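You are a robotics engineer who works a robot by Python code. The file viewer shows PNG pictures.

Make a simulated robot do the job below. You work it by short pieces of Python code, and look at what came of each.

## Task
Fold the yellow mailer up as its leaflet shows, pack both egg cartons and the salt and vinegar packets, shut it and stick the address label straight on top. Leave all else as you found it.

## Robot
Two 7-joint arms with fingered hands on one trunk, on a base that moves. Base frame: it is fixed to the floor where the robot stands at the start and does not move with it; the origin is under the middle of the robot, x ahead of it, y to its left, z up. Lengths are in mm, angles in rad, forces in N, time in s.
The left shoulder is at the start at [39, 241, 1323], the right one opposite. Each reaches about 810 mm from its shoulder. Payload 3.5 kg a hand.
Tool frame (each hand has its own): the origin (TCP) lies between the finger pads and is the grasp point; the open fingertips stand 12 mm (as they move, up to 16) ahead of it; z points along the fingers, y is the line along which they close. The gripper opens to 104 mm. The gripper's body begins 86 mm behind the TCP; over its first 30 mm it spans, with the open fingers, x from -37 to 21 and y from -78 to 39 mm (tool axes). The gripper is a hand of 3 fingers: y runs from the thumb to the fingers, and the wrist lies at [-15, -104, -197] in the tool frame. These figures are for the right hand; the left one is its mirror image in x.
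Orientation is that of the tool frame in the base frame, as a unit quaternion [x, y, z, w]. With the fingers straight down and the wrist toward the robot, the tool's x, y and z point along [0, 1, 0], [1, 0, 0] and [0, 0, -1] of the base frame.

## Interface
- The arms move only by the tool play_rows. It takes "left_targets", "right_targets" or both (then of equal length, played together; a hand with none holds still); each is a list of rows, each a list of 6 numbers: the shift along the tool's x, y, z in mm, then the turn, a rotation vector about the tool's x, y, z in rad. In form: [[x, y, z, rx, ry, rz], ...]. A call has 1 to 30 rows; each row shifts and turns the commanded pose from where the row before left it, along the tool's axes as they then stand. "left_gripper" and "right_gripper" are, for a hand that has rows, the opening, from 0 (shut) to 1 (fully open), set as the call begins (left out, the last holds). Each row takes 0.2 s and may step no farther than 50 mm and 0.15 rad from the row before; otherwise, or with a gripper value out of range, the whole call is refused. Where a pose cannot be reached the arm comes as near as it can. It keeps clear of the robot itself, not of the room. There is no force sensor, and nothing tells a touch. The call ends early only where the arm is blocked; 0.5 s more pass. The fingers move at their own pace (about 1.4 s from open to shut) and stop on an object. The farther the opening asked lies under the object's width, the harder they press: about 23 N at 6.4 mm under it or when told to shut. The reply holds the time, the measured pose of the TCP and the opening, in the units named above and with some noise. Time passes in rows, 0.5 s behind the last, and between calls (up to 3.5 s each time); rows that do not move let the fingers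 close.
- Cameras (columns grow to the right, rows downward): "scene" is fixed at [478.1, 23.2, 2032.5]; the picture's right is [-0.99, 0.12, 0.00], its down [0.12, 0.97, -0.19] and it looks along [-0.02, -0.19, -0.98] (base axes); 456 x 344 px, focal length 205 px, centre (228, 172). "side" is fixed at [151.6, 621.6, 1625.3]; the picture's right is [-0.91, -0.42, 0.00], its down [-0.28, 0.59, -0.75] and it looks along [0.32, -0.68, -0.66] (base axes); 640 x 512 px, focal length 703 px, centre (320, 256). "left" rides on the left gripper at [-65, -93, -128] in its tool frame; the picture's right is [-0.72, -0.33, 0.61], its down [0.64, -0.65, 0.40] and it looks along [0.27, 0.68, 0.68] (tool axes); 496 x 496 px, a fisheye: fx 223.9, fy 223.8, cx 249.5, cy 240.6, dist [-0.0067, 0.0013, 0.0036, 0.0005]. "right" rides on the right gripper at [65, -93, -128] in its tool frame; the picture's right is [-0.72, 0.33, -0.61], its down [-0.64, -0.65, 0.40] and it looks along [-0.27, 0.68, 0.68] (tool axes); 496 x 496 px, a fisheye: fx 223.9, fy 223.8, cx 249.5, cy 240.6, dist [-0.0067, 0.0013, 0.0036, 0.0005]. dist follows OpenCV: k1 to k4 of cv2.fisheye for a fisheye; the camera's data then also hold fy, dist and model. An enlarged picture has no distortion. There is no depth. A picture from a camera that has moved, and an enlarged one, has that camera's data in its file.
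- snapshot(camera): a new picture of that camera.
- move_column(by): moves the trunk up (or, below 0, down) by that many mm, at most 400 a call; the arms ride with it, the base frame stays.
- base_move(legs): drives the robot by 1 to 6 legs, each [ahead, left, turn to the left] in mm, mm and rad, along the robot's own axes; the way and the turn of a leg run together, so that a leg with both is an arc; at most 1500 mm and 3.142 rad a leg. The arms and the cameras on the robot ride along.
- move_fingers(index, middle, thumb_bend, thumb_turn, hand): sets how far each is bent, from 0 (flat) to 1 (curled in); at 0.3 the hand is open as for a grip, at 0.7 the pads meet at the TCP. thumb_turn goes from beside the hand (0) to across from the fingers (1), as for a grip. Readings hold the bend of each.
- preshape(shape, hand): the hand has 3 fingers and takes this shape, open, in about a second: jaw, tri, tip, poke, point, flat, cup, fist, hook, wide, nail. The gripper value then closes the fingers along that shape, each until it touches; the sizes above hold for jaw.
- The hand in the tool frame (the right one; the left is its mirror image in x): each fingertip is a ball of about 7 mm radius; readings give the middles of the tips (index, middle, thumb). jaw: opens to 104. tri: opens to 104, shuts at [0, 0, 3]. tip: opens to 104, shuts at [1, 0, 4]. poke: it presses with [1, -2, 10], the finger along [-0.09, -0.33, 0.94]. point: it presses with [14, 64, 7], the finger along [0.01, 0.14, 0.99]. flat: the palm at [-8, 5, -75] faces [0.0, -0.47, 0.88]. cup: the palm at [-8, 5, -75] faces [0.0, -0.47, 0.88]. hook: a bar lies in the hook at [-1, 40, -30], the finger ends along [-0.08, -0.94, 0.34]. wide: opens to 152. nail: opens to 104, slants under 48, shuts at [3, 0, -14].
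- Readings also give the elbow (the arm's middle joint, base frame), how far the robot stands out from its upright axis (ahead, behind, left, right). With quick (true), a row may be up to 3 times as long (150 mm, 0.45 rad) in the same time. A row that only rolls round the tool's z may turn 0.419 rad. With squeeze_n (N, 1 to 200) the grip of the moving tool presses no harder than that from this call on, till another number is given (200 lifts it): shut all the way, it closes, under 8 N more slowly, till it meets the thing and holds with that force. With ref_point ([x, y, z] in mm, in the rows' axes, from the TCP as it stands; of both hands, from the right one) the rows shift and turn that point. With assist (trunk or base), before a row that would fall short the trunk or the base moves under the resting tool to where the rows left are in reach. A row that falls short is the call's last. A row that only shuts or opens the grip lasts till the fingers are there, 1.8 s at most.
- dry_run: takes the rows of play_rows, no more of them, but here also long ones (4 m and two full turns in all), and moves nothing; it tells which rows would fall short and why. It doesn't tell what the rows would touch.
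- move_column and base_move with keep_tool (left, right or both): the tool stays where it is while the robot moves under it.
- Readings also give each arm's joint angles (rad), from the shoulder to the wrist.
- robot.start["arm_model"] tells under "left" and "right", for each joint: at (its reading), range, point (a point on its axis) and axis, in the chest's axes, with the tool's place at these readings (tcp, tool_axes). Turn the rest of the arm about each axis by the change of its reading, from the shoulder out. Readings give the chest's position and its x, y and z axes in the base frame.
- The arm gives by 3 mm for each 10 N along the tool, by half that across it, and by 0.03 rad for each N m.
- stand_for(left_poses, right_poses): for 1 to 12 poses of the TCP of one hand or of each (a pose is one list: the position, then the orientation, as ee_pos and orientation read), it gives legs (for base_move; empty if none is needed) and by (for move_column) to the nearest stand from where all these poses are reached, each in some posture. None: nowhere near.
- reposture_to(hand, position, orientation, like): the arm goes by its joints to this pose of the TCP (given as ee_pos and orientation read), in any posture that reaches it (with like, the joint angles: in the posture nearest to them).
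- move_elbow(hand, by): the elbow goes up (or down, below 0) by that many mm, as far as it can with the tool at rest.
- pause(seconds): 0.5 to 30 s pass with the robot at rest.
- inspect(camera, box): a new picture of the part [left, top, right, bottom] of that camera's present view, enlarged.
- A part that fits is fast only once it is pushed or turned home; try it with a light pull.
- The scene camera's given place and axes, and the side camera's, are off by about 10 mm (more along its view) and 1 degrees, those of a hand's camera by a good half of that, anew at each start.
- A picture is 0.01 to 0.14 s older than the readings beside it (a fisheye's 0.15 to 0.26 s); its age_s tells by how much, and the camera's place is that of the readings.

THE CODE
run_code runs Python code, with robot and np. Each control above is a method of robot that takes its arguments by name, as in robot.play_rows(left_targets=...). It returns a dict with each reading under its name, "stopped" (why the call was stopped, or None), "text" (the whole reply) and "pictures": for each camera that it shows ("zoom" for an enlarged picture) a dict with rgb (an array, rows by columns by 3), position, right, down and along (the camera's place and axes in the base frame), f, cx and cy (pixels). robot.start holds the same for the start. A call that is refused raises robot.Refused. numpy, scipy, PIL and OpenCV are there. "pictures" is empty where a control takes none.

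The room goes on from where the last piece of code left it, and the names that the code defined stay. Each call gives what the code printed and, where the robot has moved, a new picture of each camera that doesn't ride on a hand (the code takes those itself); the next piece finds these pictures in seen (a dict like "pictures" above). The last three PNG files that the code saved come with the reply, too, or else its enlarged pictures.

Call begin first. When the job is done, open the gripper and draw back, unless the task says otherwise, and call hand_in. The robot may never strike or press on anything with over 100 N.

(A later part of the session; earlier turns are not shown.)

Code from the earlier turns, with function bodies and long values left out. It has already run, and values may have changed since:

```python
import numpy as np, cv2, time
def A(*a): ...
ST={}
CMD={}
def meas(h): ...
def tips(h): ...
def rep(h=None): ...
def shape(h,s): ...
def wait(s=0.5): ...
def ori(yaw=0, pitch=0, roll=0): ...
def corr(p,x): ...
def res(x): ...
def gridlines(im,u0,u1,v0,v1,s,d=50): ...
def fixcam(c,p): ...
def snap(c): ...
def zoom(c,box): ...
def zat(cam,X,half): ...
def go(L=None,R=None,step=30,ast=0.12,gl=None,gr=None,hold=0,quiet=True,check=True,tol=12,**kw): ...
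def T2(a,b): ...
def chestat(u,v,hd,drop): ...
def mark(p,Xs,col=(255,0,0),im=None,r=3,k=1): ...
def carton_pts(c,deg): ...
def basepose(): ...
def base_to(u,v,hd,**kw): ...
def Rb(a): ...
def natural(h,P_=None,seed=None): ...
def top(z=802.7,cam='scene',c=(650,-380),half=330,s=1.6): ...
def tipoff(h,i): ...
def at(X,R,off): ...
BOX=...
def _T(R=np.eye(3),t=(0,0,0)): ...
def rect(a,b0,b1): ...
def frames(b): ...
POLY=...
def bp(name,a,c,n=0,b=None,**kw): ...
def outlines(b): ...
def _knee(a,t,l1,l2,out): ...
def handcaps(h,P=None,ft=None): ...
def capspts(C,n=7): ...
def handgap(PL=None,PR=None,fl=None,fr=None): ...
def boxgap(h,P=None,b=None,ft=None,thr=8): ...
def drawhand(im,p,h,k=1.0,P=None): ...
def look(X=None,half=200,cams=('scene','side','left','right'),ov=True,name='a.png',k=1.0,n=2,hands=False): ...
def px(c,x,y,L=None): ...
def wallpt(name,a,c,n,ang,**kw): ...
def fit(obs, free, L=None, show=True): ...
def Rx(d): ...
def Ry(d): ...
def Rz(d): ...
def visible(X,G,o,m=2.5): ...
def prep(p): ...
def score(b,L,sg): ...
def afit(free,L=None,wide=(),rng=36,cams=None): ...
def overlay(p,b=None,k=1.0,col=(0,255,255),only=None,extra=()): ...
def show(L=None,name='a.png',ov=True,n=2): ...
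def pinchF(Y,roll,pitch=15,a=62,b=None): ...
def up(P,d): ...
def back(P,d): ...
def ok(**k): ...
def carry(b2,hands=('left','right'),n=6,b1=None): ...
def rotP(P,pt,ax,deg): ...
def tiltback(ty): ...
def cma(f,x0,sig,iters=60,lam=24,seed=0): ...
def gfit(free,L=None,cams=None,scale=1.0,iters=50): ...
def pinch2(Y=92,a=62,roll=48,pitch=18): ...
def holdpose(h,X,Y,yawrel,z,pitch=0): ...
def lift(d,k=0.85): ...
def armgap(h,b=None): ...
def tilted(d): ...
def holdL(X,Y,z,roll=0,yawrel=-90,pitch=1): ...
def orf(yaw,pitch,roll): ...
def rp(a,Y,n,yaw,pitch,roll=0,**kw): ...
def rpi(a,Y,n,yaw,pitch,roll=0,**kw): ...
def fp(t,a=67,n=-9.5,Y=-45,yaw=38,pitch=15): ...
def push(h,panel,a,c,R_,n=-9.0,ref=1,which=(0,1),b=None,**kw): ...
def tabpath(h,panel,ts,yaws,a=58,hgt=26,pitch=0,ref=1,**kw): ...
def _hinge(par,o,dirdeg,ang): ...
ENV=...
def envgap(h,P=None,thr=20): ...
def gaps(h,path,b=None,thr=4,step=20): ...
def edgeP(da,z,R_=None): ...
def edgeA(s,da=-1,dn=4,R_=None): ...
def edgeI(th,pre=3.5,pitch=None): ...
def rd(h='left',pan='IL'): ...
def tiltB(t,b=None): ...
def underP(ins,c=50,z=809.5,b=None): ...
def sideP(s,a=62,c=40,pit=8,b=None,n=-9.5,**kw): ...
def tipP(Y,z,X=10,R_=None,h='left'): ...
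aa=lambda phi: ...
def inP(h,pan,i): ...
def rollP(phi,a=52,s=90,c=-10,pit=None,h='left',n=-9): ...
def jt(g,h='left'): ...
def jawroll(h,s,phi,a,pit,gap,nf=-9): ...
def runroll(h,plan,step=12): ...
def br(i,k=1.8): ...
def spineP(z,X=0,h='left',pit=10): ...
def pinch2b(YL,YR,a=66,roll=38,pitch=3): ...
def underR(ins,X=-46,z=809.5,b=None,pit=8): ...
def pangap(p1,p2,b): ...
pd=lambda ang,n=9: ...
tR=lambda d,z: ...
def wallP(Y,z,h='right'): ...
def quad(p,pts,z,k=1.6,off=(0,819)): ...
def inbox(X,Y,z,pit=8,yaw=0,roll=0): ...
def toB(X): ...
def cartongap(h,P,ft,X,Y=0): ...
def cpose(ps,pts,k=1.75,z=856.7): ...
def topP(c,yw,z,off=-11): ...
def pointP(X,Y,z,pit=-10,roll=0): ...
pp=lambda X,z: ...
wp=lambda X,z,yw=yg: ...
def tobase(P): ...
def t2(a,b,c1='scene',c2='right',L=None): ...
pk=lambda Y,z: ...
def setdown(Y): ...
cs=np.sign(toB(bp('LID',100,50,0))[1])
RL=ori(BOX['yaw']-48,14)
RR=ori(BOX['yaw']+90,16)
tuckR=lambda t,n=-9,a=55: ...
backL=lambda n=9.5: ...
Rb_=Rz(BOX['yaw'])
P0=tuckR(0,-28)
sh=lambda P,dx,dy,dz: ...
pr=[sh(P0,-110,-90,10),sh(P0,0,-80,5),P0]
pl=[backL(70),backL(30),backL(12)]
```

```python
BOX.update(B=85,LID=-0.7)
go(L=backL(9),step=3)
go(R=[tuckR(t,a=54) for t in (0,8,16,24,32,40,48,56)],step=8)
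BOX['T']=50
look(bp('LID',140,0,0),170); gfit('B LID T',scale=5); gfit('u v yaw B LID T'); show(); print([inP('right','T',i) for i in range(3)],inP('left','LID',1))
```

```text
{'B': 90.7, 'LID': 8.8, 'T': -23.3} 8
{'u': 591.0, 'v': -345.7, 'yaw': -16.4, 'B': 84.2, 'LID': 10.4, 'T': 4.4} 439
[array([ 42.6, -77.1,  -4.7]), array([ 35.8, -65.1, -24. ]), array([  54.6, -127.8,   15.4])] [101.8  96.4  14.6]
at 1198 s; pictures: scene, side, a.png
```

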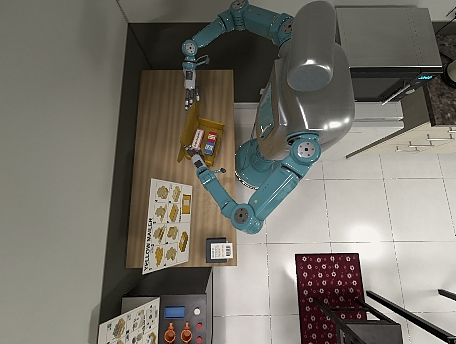

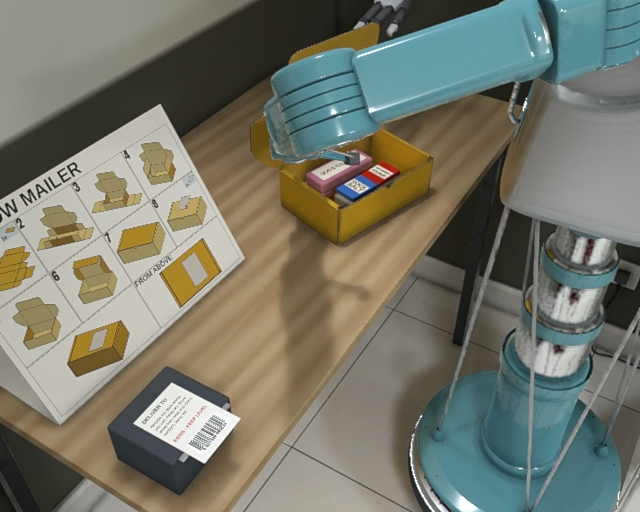

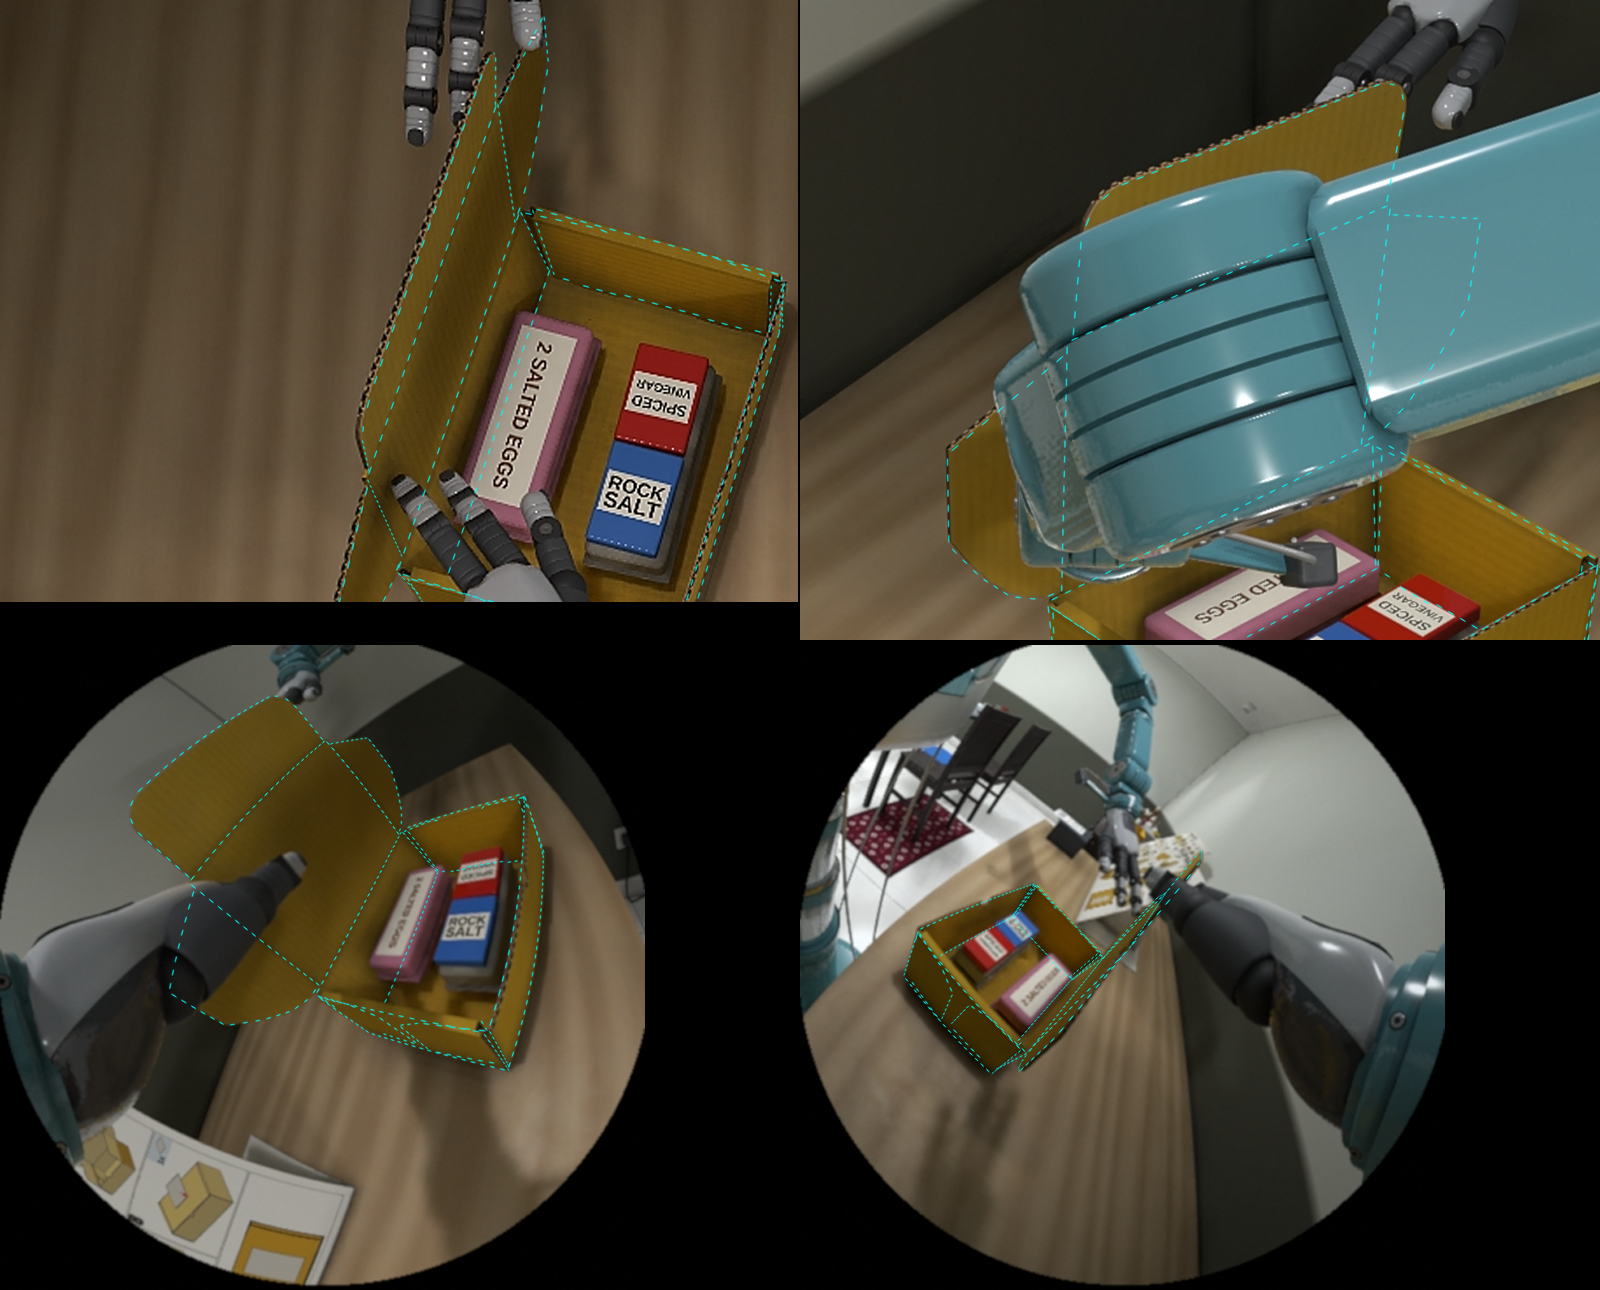

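```python
Rb_=Rz(BOX['yaw'])
go(R=sh(CMD['right'],50,0,8),L=sh(CMD['left'],-45,10,0),step=10)
BOX.update(LID=3,T=1)
look(bp('LID',140,0,0),190); gfit('u v yaw B LID T',scale=5); gfit('u v yaw B LID T DL DR'); show()
RL=ori(BOX['yaw']-42,30); RR=ori(BOX['yaw']+92,16)
backL=lambda n=9.5,a=112:push('left','LID',a,-72,RL,n=n)
print(ok(L=[backL(60),backL()]),[boxgap('left',backL(),dict(BOX,T=t),thr=12) for t in (0,70,100)],envgap('left',backL()),gaps('left',[backL(60),backL(12)]))
for t in (0,25,50,75,100):
    P=tuckR(t); print(t,P[0].round(0),ok(R=P),boxgap('right',P,dict(BOX,T=t)),handgap(backL(),P))
```

```text
{'u': 592.1, 'v': -346.5, 'yaw': -16.3, 'B': 86.8, 'LID': 0.1, 'T': 3.6} 465
{'u': 591.7, 'v': -346.3, 'yaw': -16.3, 'B': 86.8, 'LID': 0.3, 'T': 2.8, 'DL': -0.1, 'DR': -2.0} 472
ok [[('LID', 'middle2', 0)], [('LID', 'middle2', 0)], [('LID', 'middle2', 0), ('T', 'palm', 1)]] [] {('LID', 'middle2'): 3}
0 [ 658. -539. 1047.] ok [('T', 'index2', 0)] (82, 'middle2', 'index2')
25 [ 634. -532. 1047.] ok [('T', 'index2', 0)] (75, 'middle1', 'index2')
50 [ 613. -526. 1037.] ok [('T', 'index2', 0)] (61, 'middle1', 'index2')
75 [ 599. -522. 1018.] ok [('T', 'index2', 0)] (41, 'index1', 'index2')
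100 [ 593. -520.  995.] ok [('T', 'middle2', 0)] (22, 'middle2', 'middle2')
at 1200 s; pictures: scene, side, a.png
```

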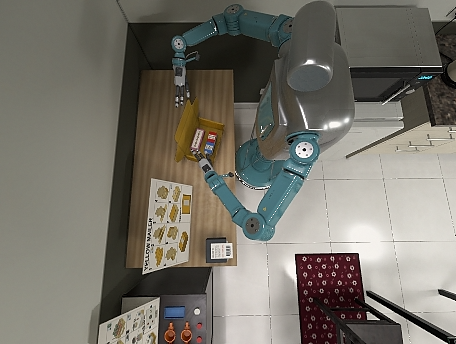

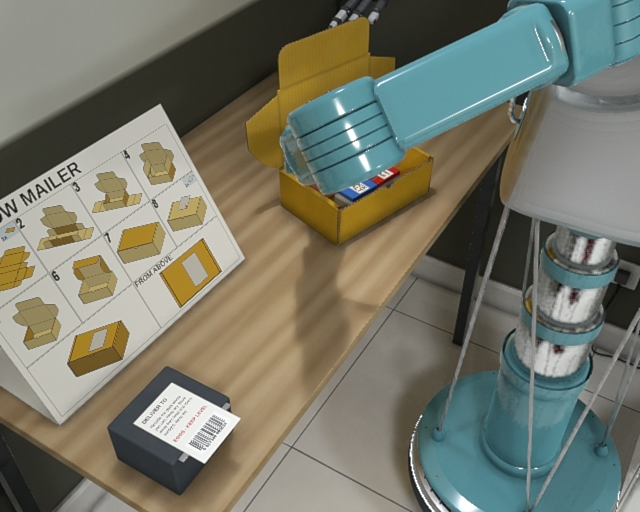

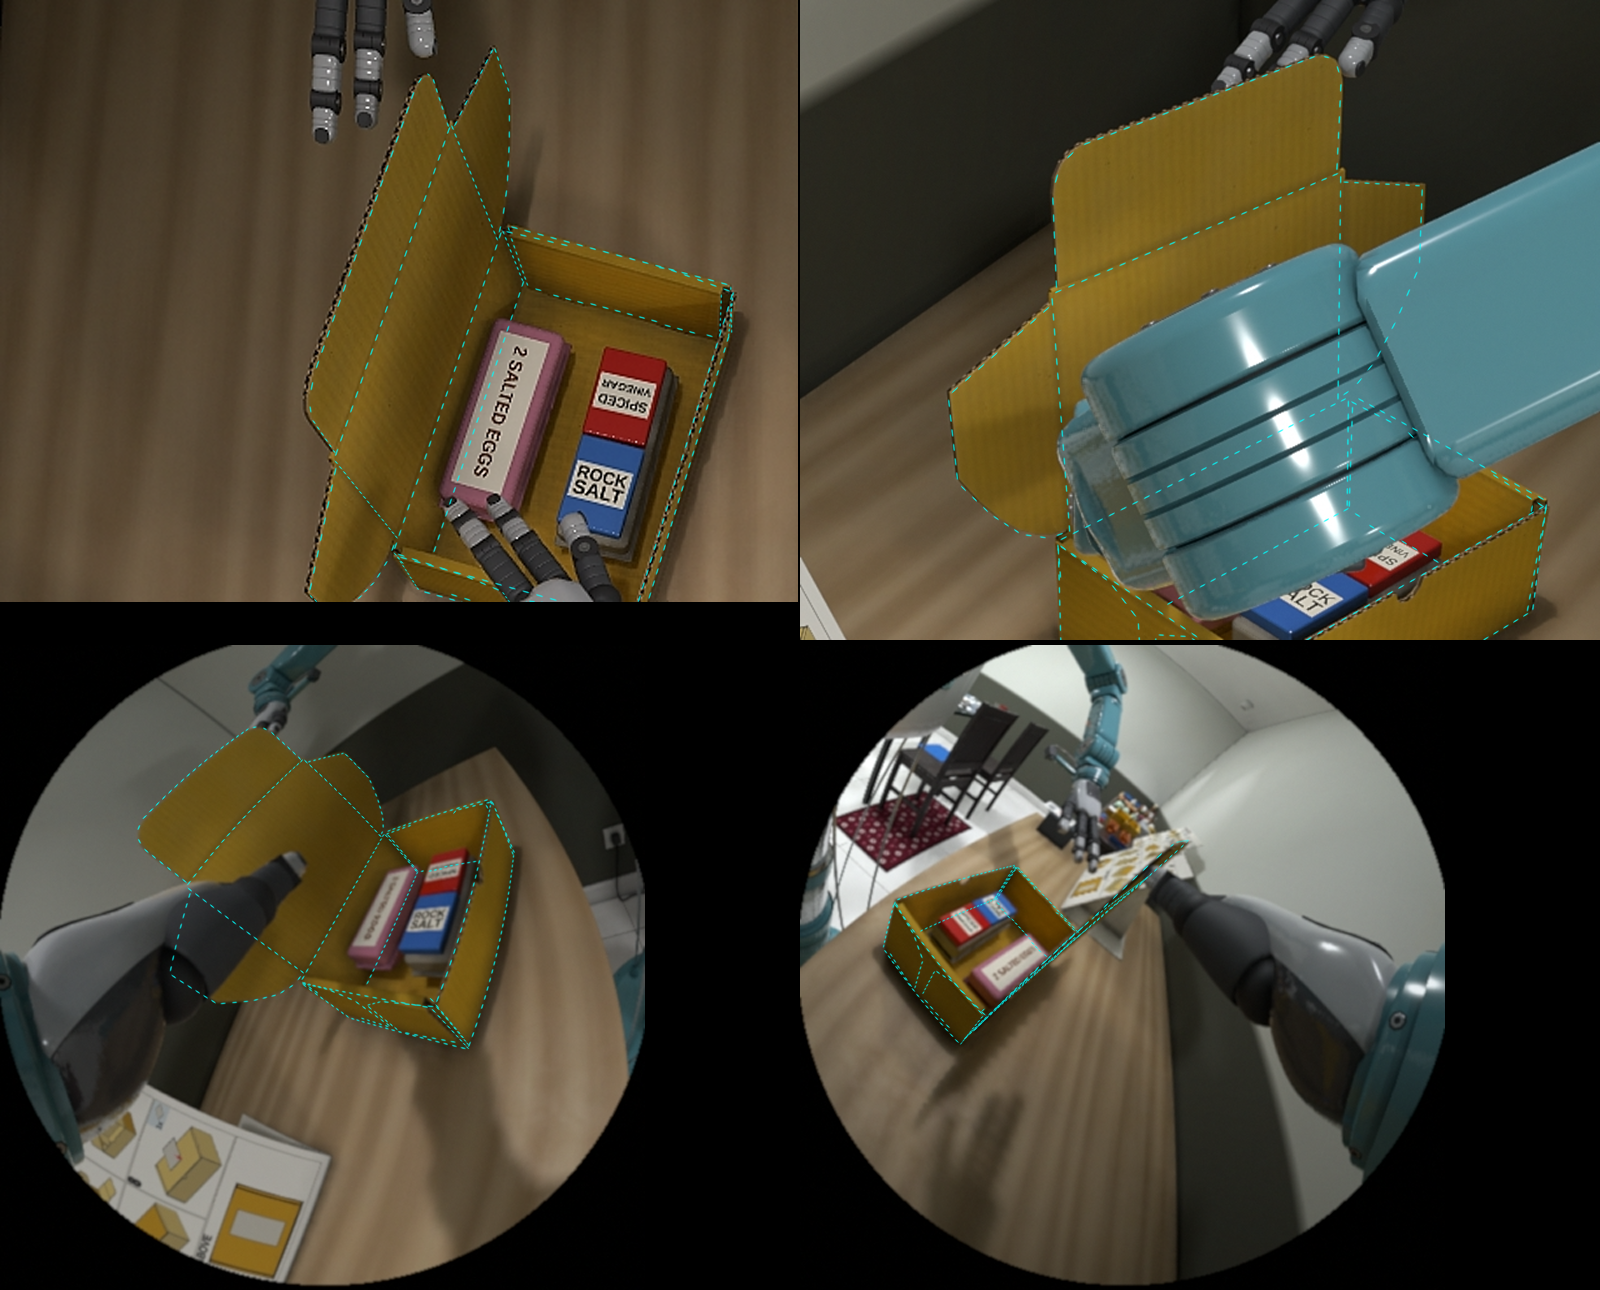

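```python
backL=lambda n=9.5,a=134:push('left','LID',a,-74,RL,n=n)
tuckR=lambda t,n=-9,a=55:push('right','T',a,-78,RR,n=n,ref=0,T=t)
print(boxgap('left',backL(),dict(BOX,T=56),thr=12),boxgap('right',tuckR(0,a=60),thr=8))
go(L=[backL(60),backL(25)],R=[tuckR(0,-30,60),tuckR(0,-22,60)],step=20)
go(L=backL(9),R=tuckR(0,-12,60),step=5)
go(R=[tuckR(t,a=60-t*0.06) for t in (3,8,16,24,32,40,48,56)],step=6)
BOX['T']=50
look(bp('LID',140,0,0),190); gfit('u v yaw B LID T',scale=8); gfit('u v yaw B LID T'); show(); print([inP('right','T',i) for i in range(3)],inP('left','LID',1))
```

```text
[('LID', 'middle2', 0)] [('T', 'index2', 3)]
{'u': 610.8, 'v': -354.7, 'yaw': -10.6, 'B': 84.3, 'LID': 14.7, 'T': 33.4} 345
{'u': 610.4, 'v': -354.8, 'yaw': -10.6, 'B': 83.6, 'LID': 15.7, 'T': 33.1} 345
[array([ 67.4, -75.6,  -3.7]), array([ 47.8, -67.9, -19.5]), array([  93.6, -119.4,   13.3])] [136.3 -77.2  14. ]
at 1208 s; pictures: scene, side, a.png
```

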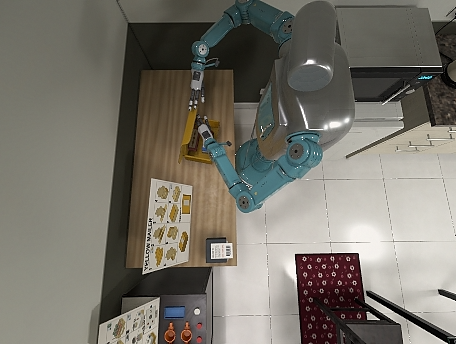

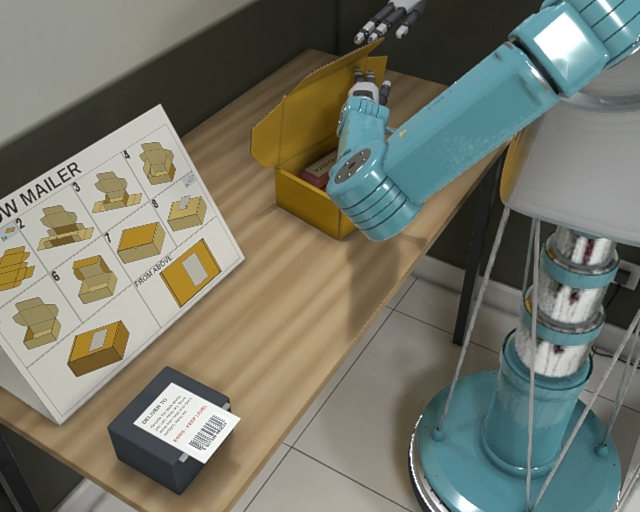

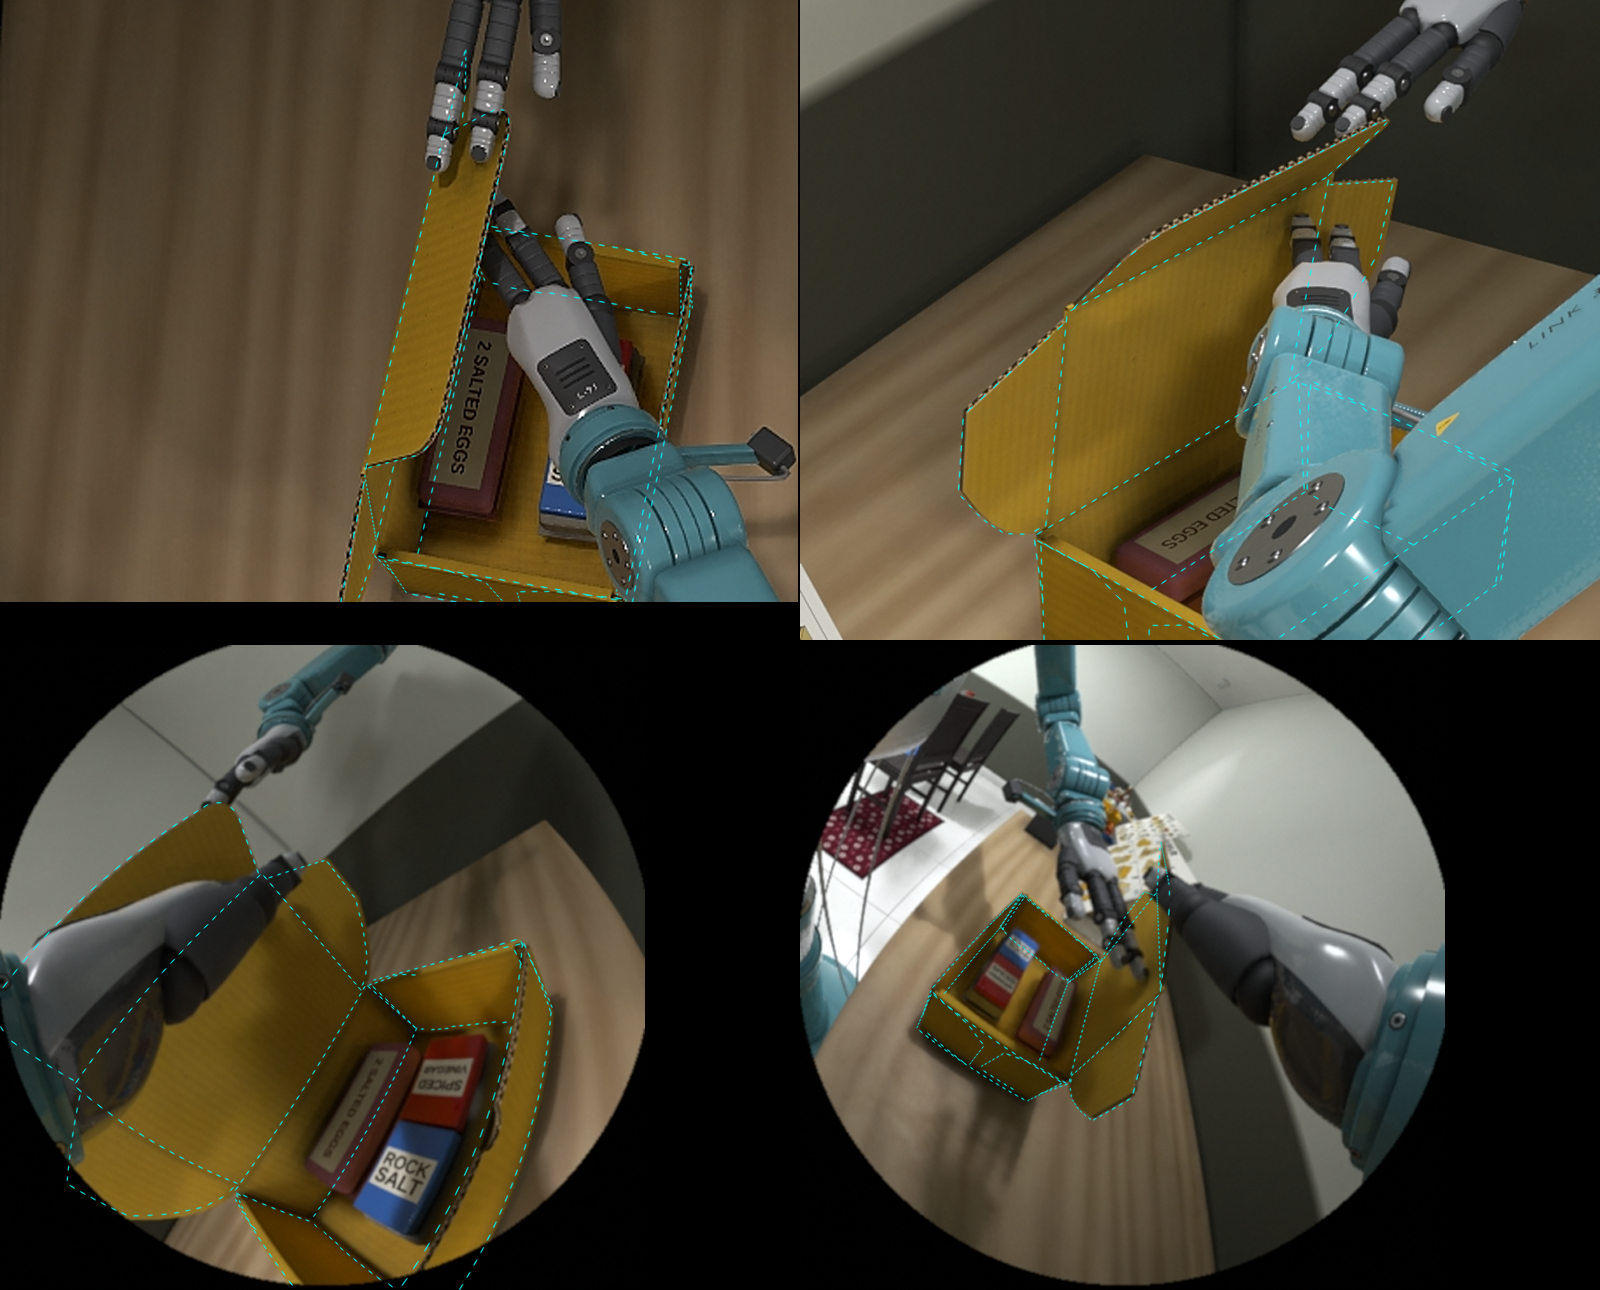

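```python
import inspect as _i
print(BOX)
for h in ('left','right'):
    print(h, np.round(meas(h)[0],1), np.round(CMD[h][0],1), np.round(tips(h),1).tolist())
print(ENV.keys() if hasattr(ENV,'keys') else ENV)
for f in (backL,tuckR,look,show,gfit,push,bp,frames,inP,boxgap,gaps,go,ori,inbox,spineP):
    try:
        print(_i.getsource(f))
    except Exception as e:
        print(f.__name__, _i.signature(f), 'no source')
```

```text
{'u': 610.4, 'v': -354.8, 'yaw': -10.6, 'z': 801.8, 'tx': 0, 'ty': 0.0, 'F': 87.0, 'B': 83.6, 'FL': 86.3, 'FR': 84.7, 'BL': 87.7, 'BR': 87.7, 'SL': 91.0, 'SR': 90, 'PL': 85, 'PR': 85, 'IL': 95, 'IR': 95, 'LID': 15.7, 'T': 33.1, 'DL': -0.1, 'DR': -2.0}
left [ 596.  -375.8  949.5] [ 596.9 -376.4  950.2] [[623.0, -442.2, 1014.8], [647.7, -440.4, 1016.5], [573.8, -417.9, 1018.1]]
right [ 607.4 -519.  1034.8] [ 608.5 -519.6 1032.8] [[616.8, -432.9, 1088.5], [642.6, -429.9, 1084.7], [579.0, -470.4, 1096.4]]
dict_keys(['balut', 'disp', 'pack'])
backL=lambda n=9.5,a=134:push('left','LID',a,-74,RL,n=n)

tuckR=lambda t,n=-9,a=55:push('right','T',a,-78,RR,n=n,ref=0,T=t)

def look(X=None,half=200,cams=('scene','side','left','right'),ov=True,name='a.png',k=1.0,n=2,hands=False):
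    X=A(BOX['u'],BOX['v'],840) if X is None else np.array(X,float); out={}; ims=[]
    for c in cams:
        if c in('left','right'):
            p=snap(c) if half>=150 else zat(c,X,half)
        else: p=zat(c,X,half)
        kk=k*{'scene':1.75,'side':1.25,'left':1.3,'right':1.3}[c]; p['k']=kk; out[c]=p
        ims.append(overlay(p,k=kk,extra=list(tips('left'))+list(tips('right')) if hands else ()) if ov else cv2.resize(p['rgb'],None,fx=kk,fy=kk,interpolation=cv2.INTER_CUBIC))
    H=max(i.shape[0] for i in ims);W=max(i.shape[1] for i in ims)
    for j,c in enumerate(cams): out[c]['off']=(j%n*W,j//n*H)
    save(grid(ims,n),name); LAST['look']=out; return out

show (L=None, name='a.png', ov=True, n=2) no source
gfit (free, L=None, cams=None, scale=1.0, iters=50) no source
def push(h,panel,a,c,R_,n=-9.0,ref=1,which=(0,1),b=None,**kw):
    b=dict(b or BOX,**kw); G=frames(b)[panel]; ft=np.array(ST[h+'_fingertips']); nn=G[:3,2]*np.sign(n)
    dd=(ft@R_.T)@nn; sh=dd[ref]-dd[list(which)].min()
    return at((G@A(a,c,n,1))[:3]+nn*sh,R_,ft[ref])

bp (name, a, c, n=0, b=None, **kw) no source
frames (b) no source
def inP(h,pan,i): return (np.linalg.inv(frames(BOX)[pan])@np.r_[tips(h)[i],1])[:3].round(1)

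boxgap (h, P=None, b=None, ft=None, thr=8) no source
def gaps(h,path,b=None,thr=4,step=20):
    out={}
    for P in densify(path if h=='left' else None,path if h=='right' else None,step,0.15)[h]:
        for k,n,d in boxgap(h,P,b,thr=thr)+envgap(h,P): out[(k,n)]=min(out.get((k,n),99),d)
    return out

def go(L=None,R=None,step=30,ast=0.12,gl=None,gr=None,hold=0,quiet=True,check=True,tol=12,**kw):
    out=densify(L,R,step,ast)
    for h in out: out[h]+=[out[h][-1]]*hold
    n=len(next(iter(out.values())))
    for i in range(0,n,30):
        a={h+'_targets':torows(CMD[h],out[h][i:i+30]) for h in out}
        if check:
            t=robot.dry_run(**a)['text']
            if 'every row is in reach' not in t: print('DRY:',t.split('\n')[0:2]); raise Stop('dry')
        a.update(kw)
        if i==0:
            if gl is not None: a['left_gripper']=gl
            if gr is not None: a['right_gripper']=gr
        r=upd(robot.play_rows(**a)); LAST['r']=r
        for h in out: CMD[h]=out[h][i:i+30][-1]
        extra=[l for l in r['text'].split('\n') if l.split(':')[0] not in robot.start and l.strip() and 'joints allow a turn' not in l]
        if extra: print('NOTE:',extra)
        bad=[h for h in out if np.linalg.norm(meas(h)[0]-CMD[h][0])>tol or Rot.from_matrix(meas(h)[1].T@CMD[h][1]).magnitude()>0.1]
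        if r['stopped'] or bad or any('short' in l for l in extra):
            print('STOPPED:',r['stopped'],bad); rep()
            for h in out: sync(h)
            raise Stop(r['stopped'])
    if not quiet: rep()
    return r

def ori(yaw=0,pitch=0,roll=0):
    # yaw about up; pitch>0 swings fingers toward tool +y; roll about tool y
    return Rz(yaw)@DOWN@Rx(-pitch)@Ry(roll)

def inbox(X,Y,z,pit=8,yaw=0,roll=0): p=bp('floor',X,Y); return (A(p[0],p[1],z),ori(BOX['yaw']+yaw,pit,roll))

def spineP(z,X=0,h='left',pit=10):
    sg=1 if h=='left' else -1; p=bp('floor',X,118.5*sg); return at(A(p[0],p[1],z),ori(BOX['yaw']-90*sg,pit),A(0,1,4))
at 1208 s; pictures: none, as the robot has not moved
```

```python
L=look(A(640,-355,930),230)
print(L['scene']['off'],L['side']['off'])
```

```text
(0, 0) (800, 0)
at 1208 s; pictures: a.png
```

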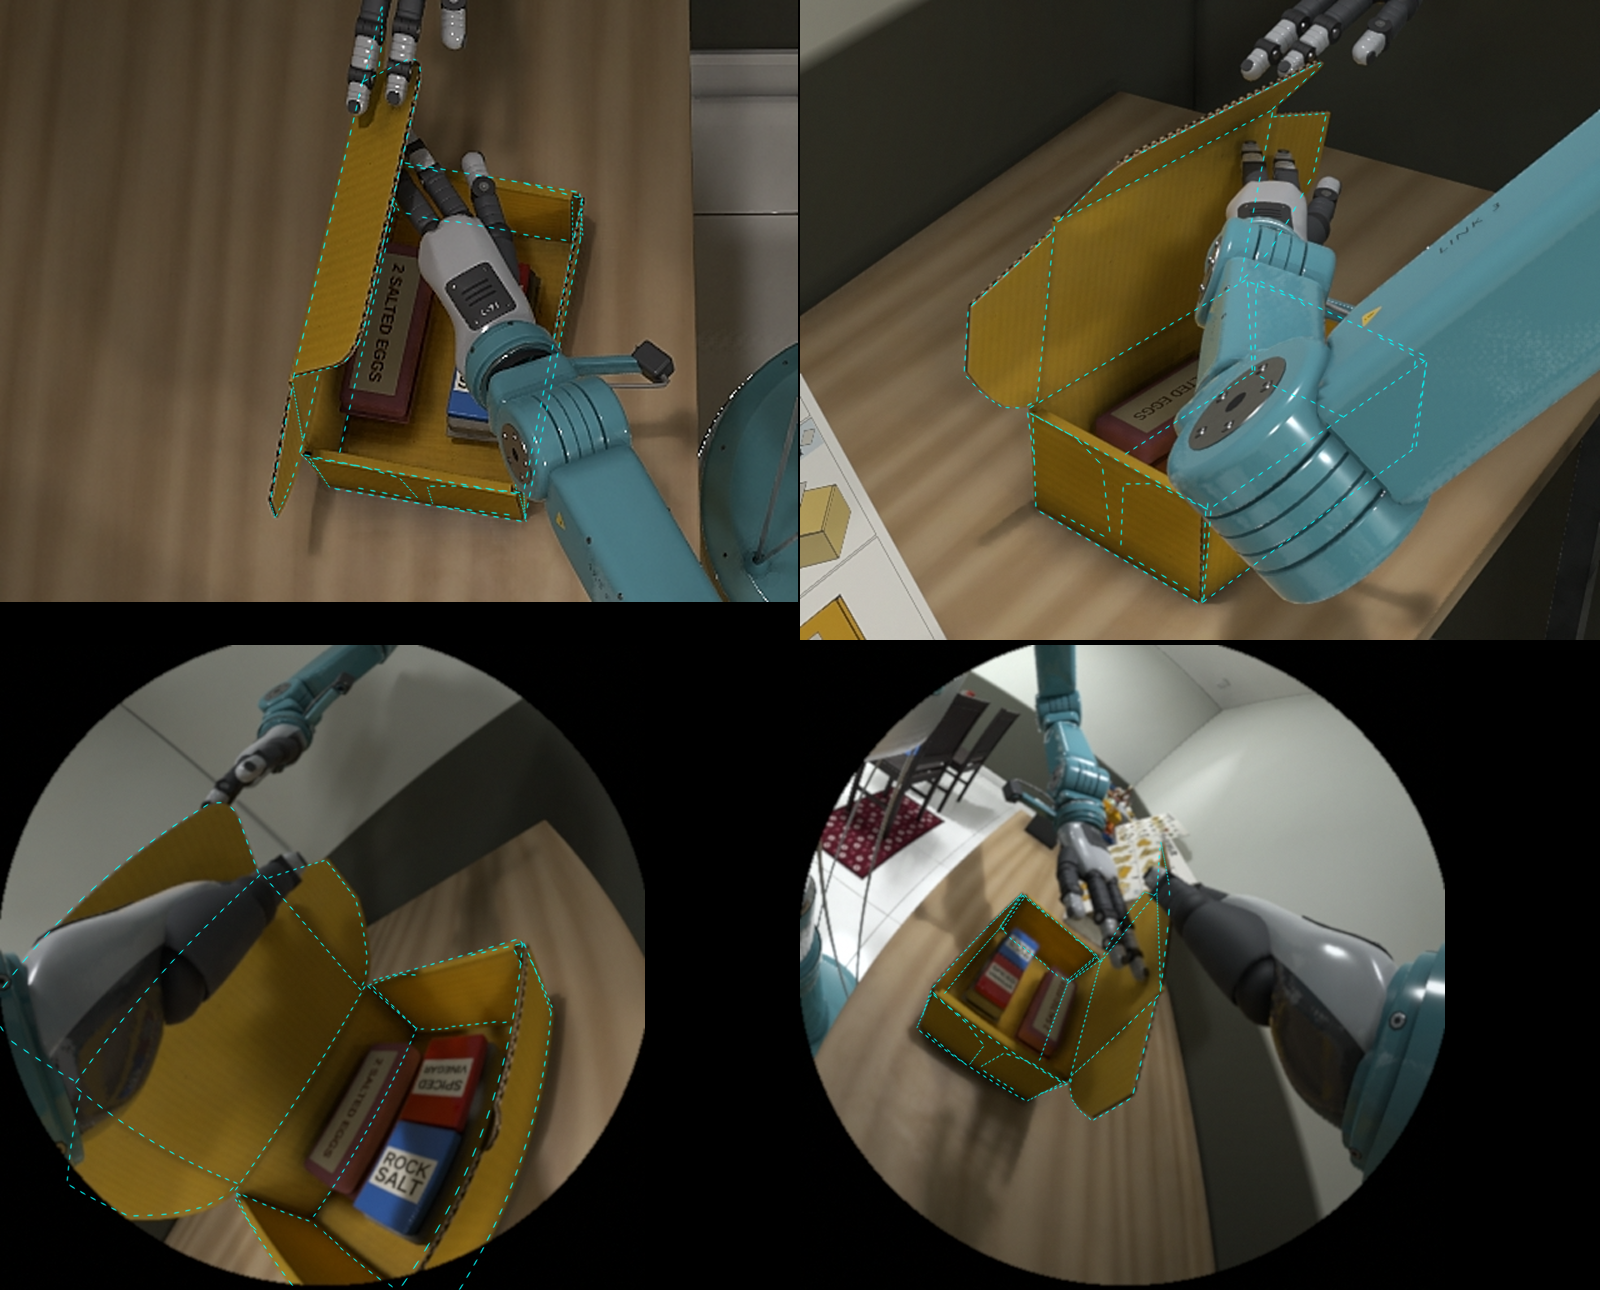

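```python
ENV.pop('balut',None);ENV.pop('pack',None)
print([inP('left','LID',i) for i in range(3)],[inP('right','T',i) for i in range(3)])
for t in (33,45,60,75,90,100):
    P=tuckR(t,-9,60); b=dict(BOX,T=t)
    print(t,np.round(P[0]),boxgap('right',P,b,thr=6), 'L136',boxgap('left',CMD['left'],b,thr=6),'L108',boxgap('left',push('left','LID',108,-77,RL,n=9.5),b,thr=6))
print(np.round(push('left','LID',108,-77,RL,n=9.5)[0]), np.round(push('left','LID',136,-77,RL,n=9.5)[0]))
```

```text
[array([138.5, -83.6,  37.9]), array([136.3, -77.2,  14. ]), array([150.3, -68.7,  89.5])] [array([ 67.4, -75.6,  -3.7]), array([ 47.8, -67.9, -19.5]), array([  93.6, -119.4,   13.3])]
33 [ 616. -524. 1034.] [('T', 'index2', 0)] L136 [('LID', 'middle2', 3)] L108 [('LID', 'middle2', 0)]
45 [ 607. -522. 1026.] [('T', 'index2', 0)] L136 [('LID', 'middle2', 3)] L108 [('LID', 'middle2', 0)]
60 [ 597. -520. 1014.] [('T', 'index2', 0)] L136 [('LID', 'middle2', 3), ('T', 'middle1', 2)] L108 [('LID', 'middle2', 0)]
75 [ 592. -519. 1000.] [('T', 'middle2', 0)] L136 [('LID', 'middle2', 3), ('T', 'middle1', -8)] L108 [('LID', 'middle2', 0)]
90 [ 589. -519.  991.] [('T', 'middle2', 0)] L136 [('LID', 'middle2', 3), ('T', 'index2', -9)] L108 [('LID', 'middle2', 0), ('T', 'palm', 1)]
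100 [ 587. -518.  984.] [('T', 'middle2', 0)] L136 [('LID', 'middle2', 3), ('T', 'middle2', -9)] L108 [('LID', 'middle2', 0), ('T', 'palm', -11)]
[ 604. -378.  922.] [ 600. -377.  950.]
at 1208 s; pictures: none, as the robot has not moved
```

```python
BOX['LID']=17.3
for a in (100,90,80):
  for pit in (30,20,12):
    R_=ori(BOX['yaw']-48,pit); P=push('left','LID',a,-77,R_,n=9.5)
    print(a,pit,np.round(P[0]),[ (t,boxgap('left',P,dict(BOX,T=t),thr=10)) for t in (90,102)], ok(L=P))
go(R=[tuckR(t,-9,62) for t in (38,44,50,55)],step=8)
print(np.round(meas('right')[0]-CMD['right'][0],1),np.round(meas('left')[0]-CMD['left'][0],1))
L=look(A(640,-355,930),230,cams=('scene','side'))
```

```text
100 30 [ 603. -377.  914.] [(90, [('LID', 'middle2', 0), ('T', 'palm', 7)]), (102, [('LID', 'middle2', 0), ('T', 'palm', -8)])] ok
100 20 [ 598. -368.  929.] [(90, [('LID', 'middle2', 0), ('T', 'palm', -13)]), (102, [('LID', 'middle2', 0), ('T', 'palm', -13)])] ok
100 12 [ 595. -363.  943.] [(90, [('LID', 'middle2', 0), ('T', 'palm', -15)]), (102, [('LID', 'middle2', 0), ('T', 'index1', -11)])] ok
90 30 [ 605. -377.  904.] [(90, [('LID', 'middle2', 0)]), (102, [('LID', 'middle2', 0), ('T', 'palm', 1)])] ok
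90 20 [ 600. -369.  919.] [(90, [('LID', 'middle2', 0), ('T', 'palm', -6)]), (102, [('LID', 'middle2', 0), ('T', 'palm', -13)])] ok
90 12 [ 596. -363.  933.] [(90, [('LID', 'middle2', 0), ('T', 'palm', -14)]), (102, [('LID', 'middle2', 0), ('T', 'palm', -13)])] ok
80 30 [ 607. -378.  894.] [(90, [('LID', 'middle2', 0)]), (102, [('LID', 'middle2', 0)])] ok
80 20 [ 602. -369.  909.] [(90, [('LID', 'middle2', 0), ('T', 'palm', 3)]), (102, [('LID', 'middle2', 0), ('T', 'palm', -10)])] ok
80 12 [ 598. -363.  923.] [(90, [('LID', 'middle2', 0), ('T', 'palm', -14)]), (102, [('LID', 'middle2', 0), ('T', 'palm', -14)])] ok
[0.4 1.3 2.1] [-0.9  0.2 -0.5]
at 1209 s; pictures: scene, side, a.png
```

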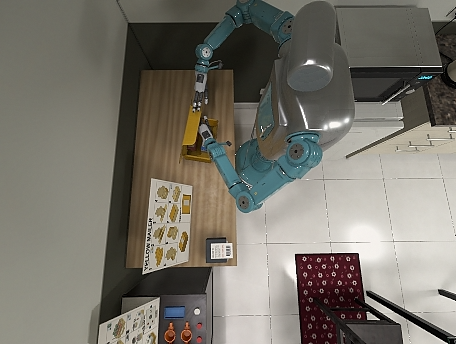

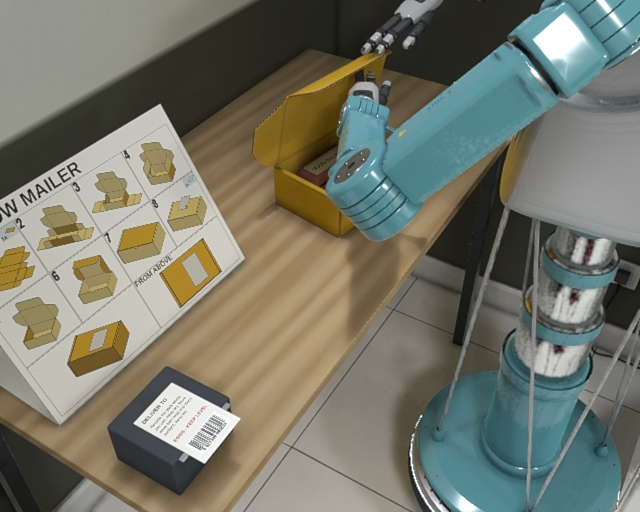

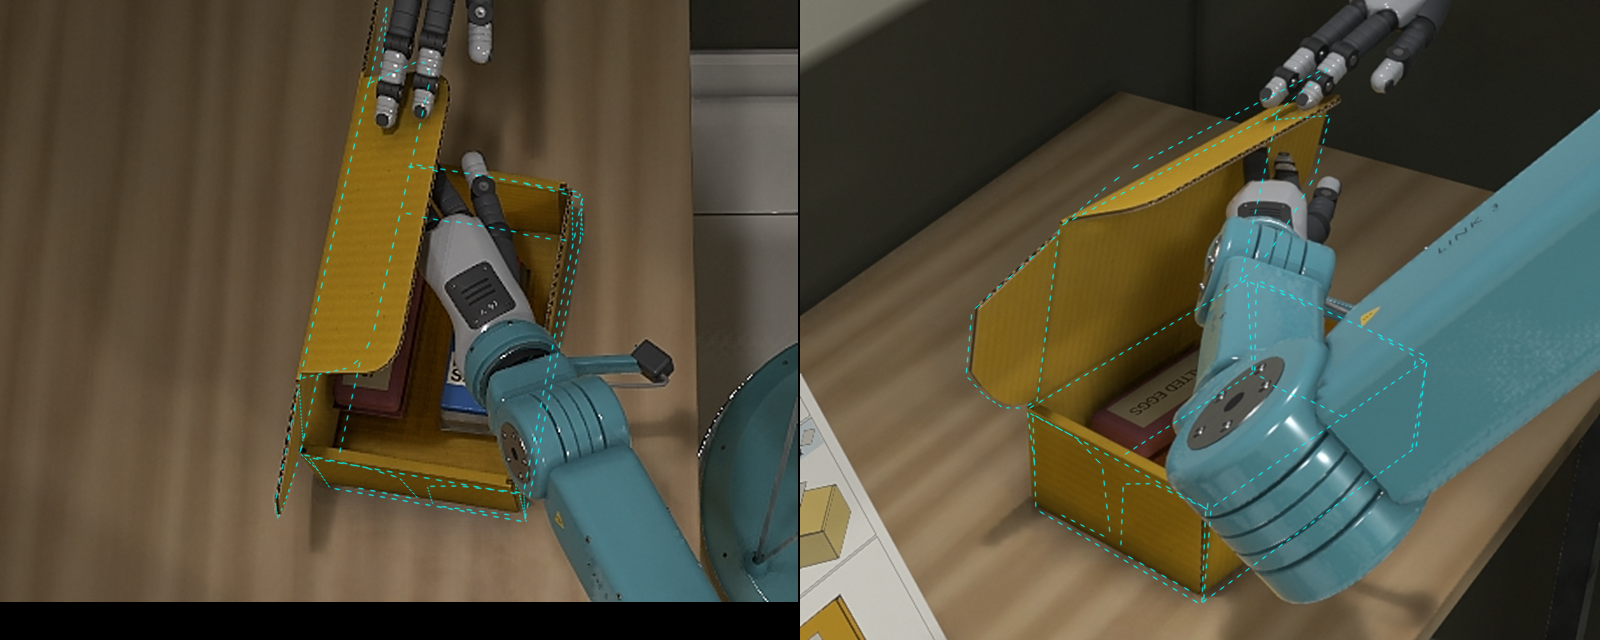

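```python
BOX.update(T=57,LID=21,yaw=-8.5,u=615)
L=look(A(640,-355,930),230)
print(gfit('u v yaw LID T B',scale=2.0)); print(gfit('u v yaw LID T B DL DR',scale=1.0))
print({k:round(BOX[k],1) for k in ('u','v','yaw','B','LID','T','DL','DR')})
show()
print([inP('left','LID',i) for i in range(3)],[inP('right','T',i) for i in range(3)])
```

```text
{'u': 617.5, 'v': -360.1, 'yaw': -9.3, 'LID': 17.9, 'T': 51.5, 'B': 84.5} 403
None
{'u': 617.4, 'v': -360.3, 'yaw': -8.9, 'LID': 25.0, 'T': 47.1, 'B': 79.8, 'DL': 3.1, 'DR': 2.1} 391
None
{'u': 617.4, 'v': -360.3, 'yaw': -8.9, 'B': 79.8, 'LID': 25.0, 'T': 47.1, 'DL': 3.1, 'DR': 2.1}
[array([145.6, -79.5,  39.6]), array([148.6, -75.2,  13.8]), array([162.9, -64.2,  89.1])] [array([ 66.4, -74.7,  -5.7]), array([ 45.9, -66.1, -16.5]), array([ 101.2, -116.1,   -0.3])]
at 1209 s; pictures: a.png
```

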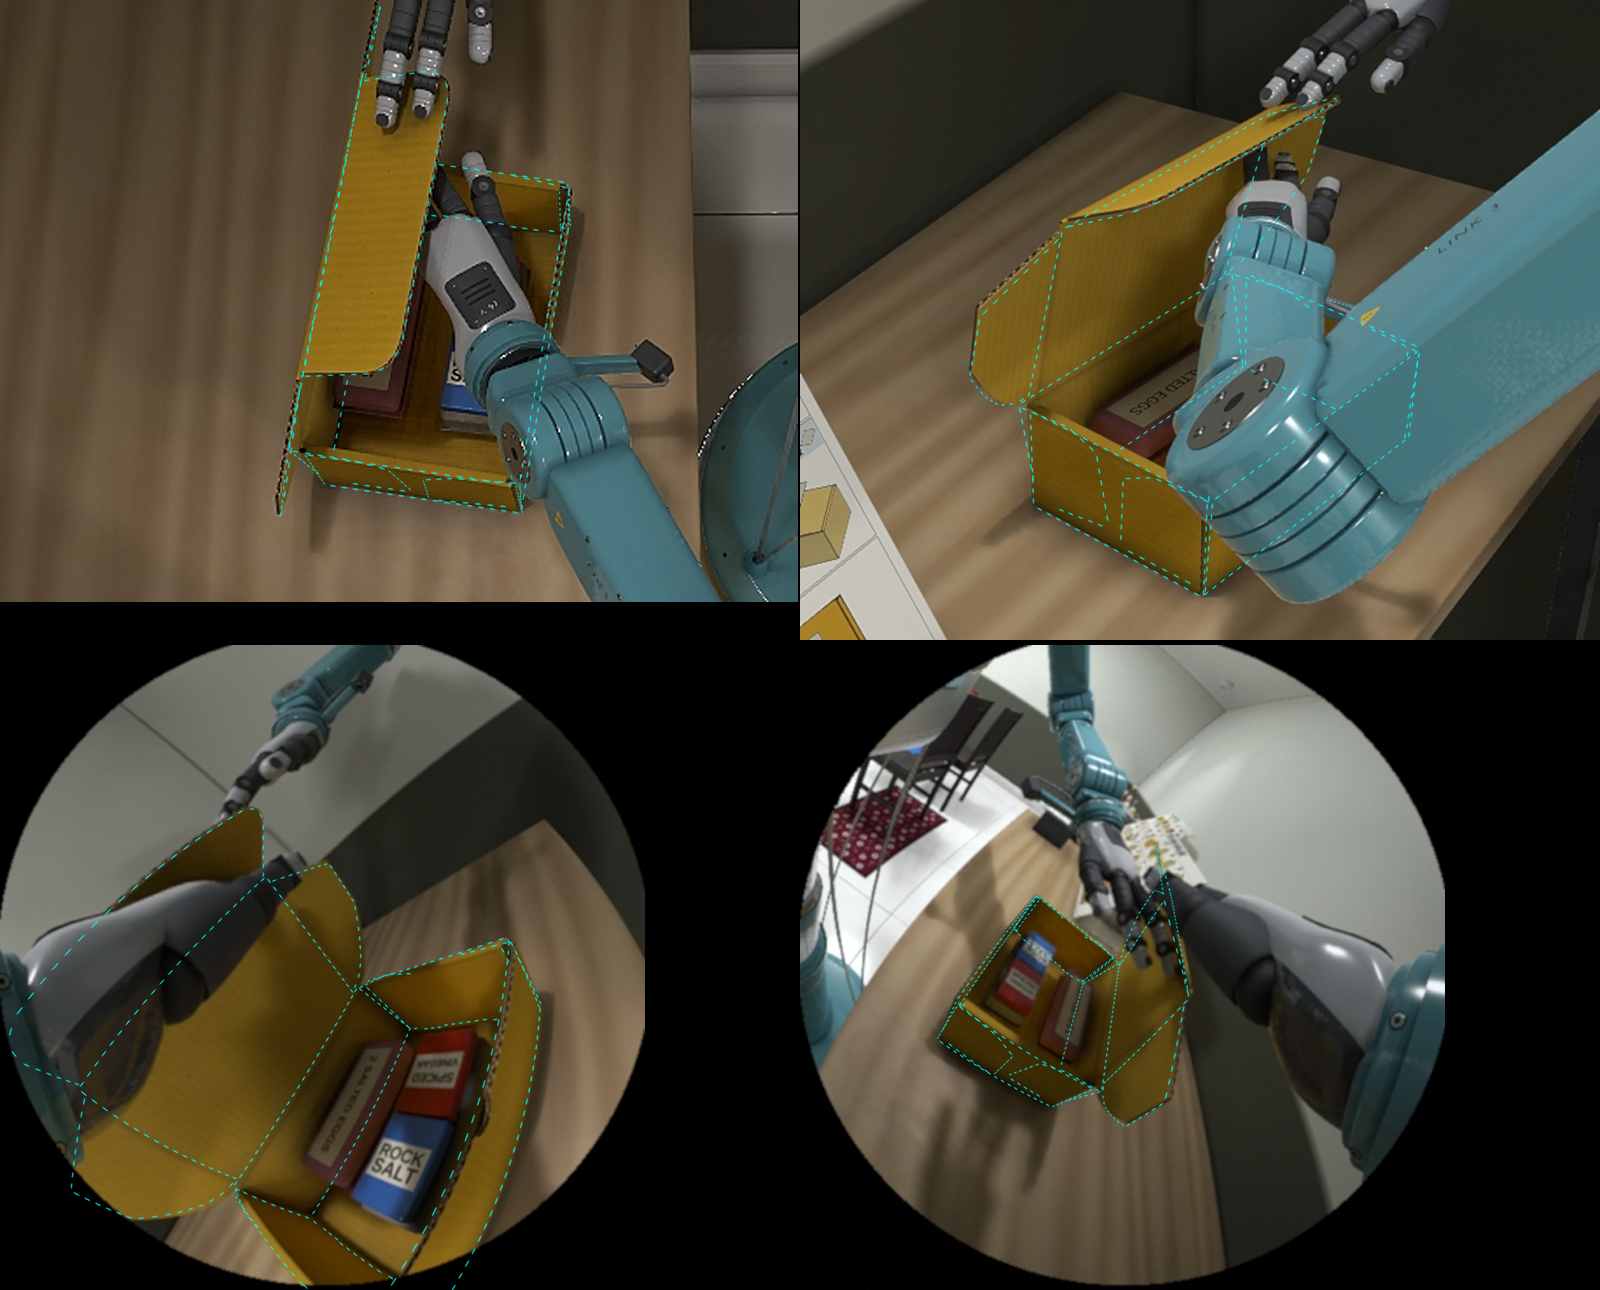

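```python
BOX.update(B=83.5,LID=20,T=50,DL=0,DR=0,yaw=-9.1)
R0=CMD['right']
go(R=(R0[0]+A(8,0,16),R0[1]),step=8)
RL=ori(BOX['yaw']-48,30)
P=push('left','LID',108,-74,RL,n=11,LID=17)
print(np.round(P[0]),np.round(CMD['left'][0]),np.round(ST['left_fingertips'],1))
go(L=P,step=10)
L=look(A(640,-355,930),230)
BOX.update(LID=14,T=35)
gfit('u v yaw LID T',scale=2.0); gfit('u v yaw LID T',scale=1.0)
show()
print([inP('left','LID',i) for i in range(3)],[inP('right','T',i) for i in range(3)])
```

```text
Traceback (most recent call last):
  File "code183", line 3, in <module>
    go(R=(R0[0]+A(8,0,16),R0[1]),step=8)
    ~~^^^^^^^^^^^^^^^^^^^^^^^^^^^^^^^^^^
  File "code18", line 35, in go
    bad=[h for h in out if np.linalg.norm(meas(h)[0]-CMD[h][0])>tol or Rot.from_matrix(meas(h)[1].T@CMD[h][1]).magnitude()>0.1]
                                          ~~~~^^^
AttributeError: 'tuple' object has no attribute 'T'
at 1210 s; pictures: scene, side
```

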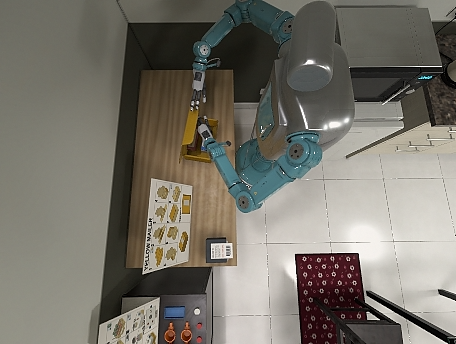

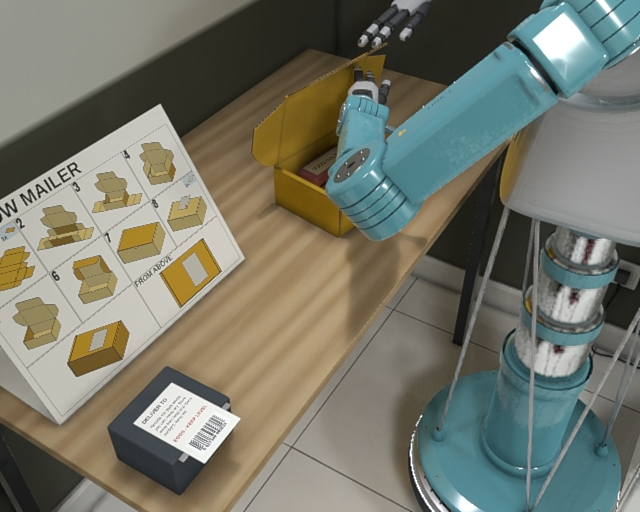

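```python
R0=Rz(np.degrees(-0.115))
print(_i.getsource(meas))
for h in ('left','right'): print(h,np.round(meas(h)[0],1),np.round(CMD[h][0],1))
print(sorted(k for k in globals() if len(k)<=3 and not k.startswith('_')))
```

```text
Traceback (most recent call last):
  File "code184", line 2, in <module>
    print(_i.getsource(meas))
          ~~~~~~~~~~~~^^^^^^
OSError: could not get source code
at 1210 s; pictures: none, as the robot has not moved
```

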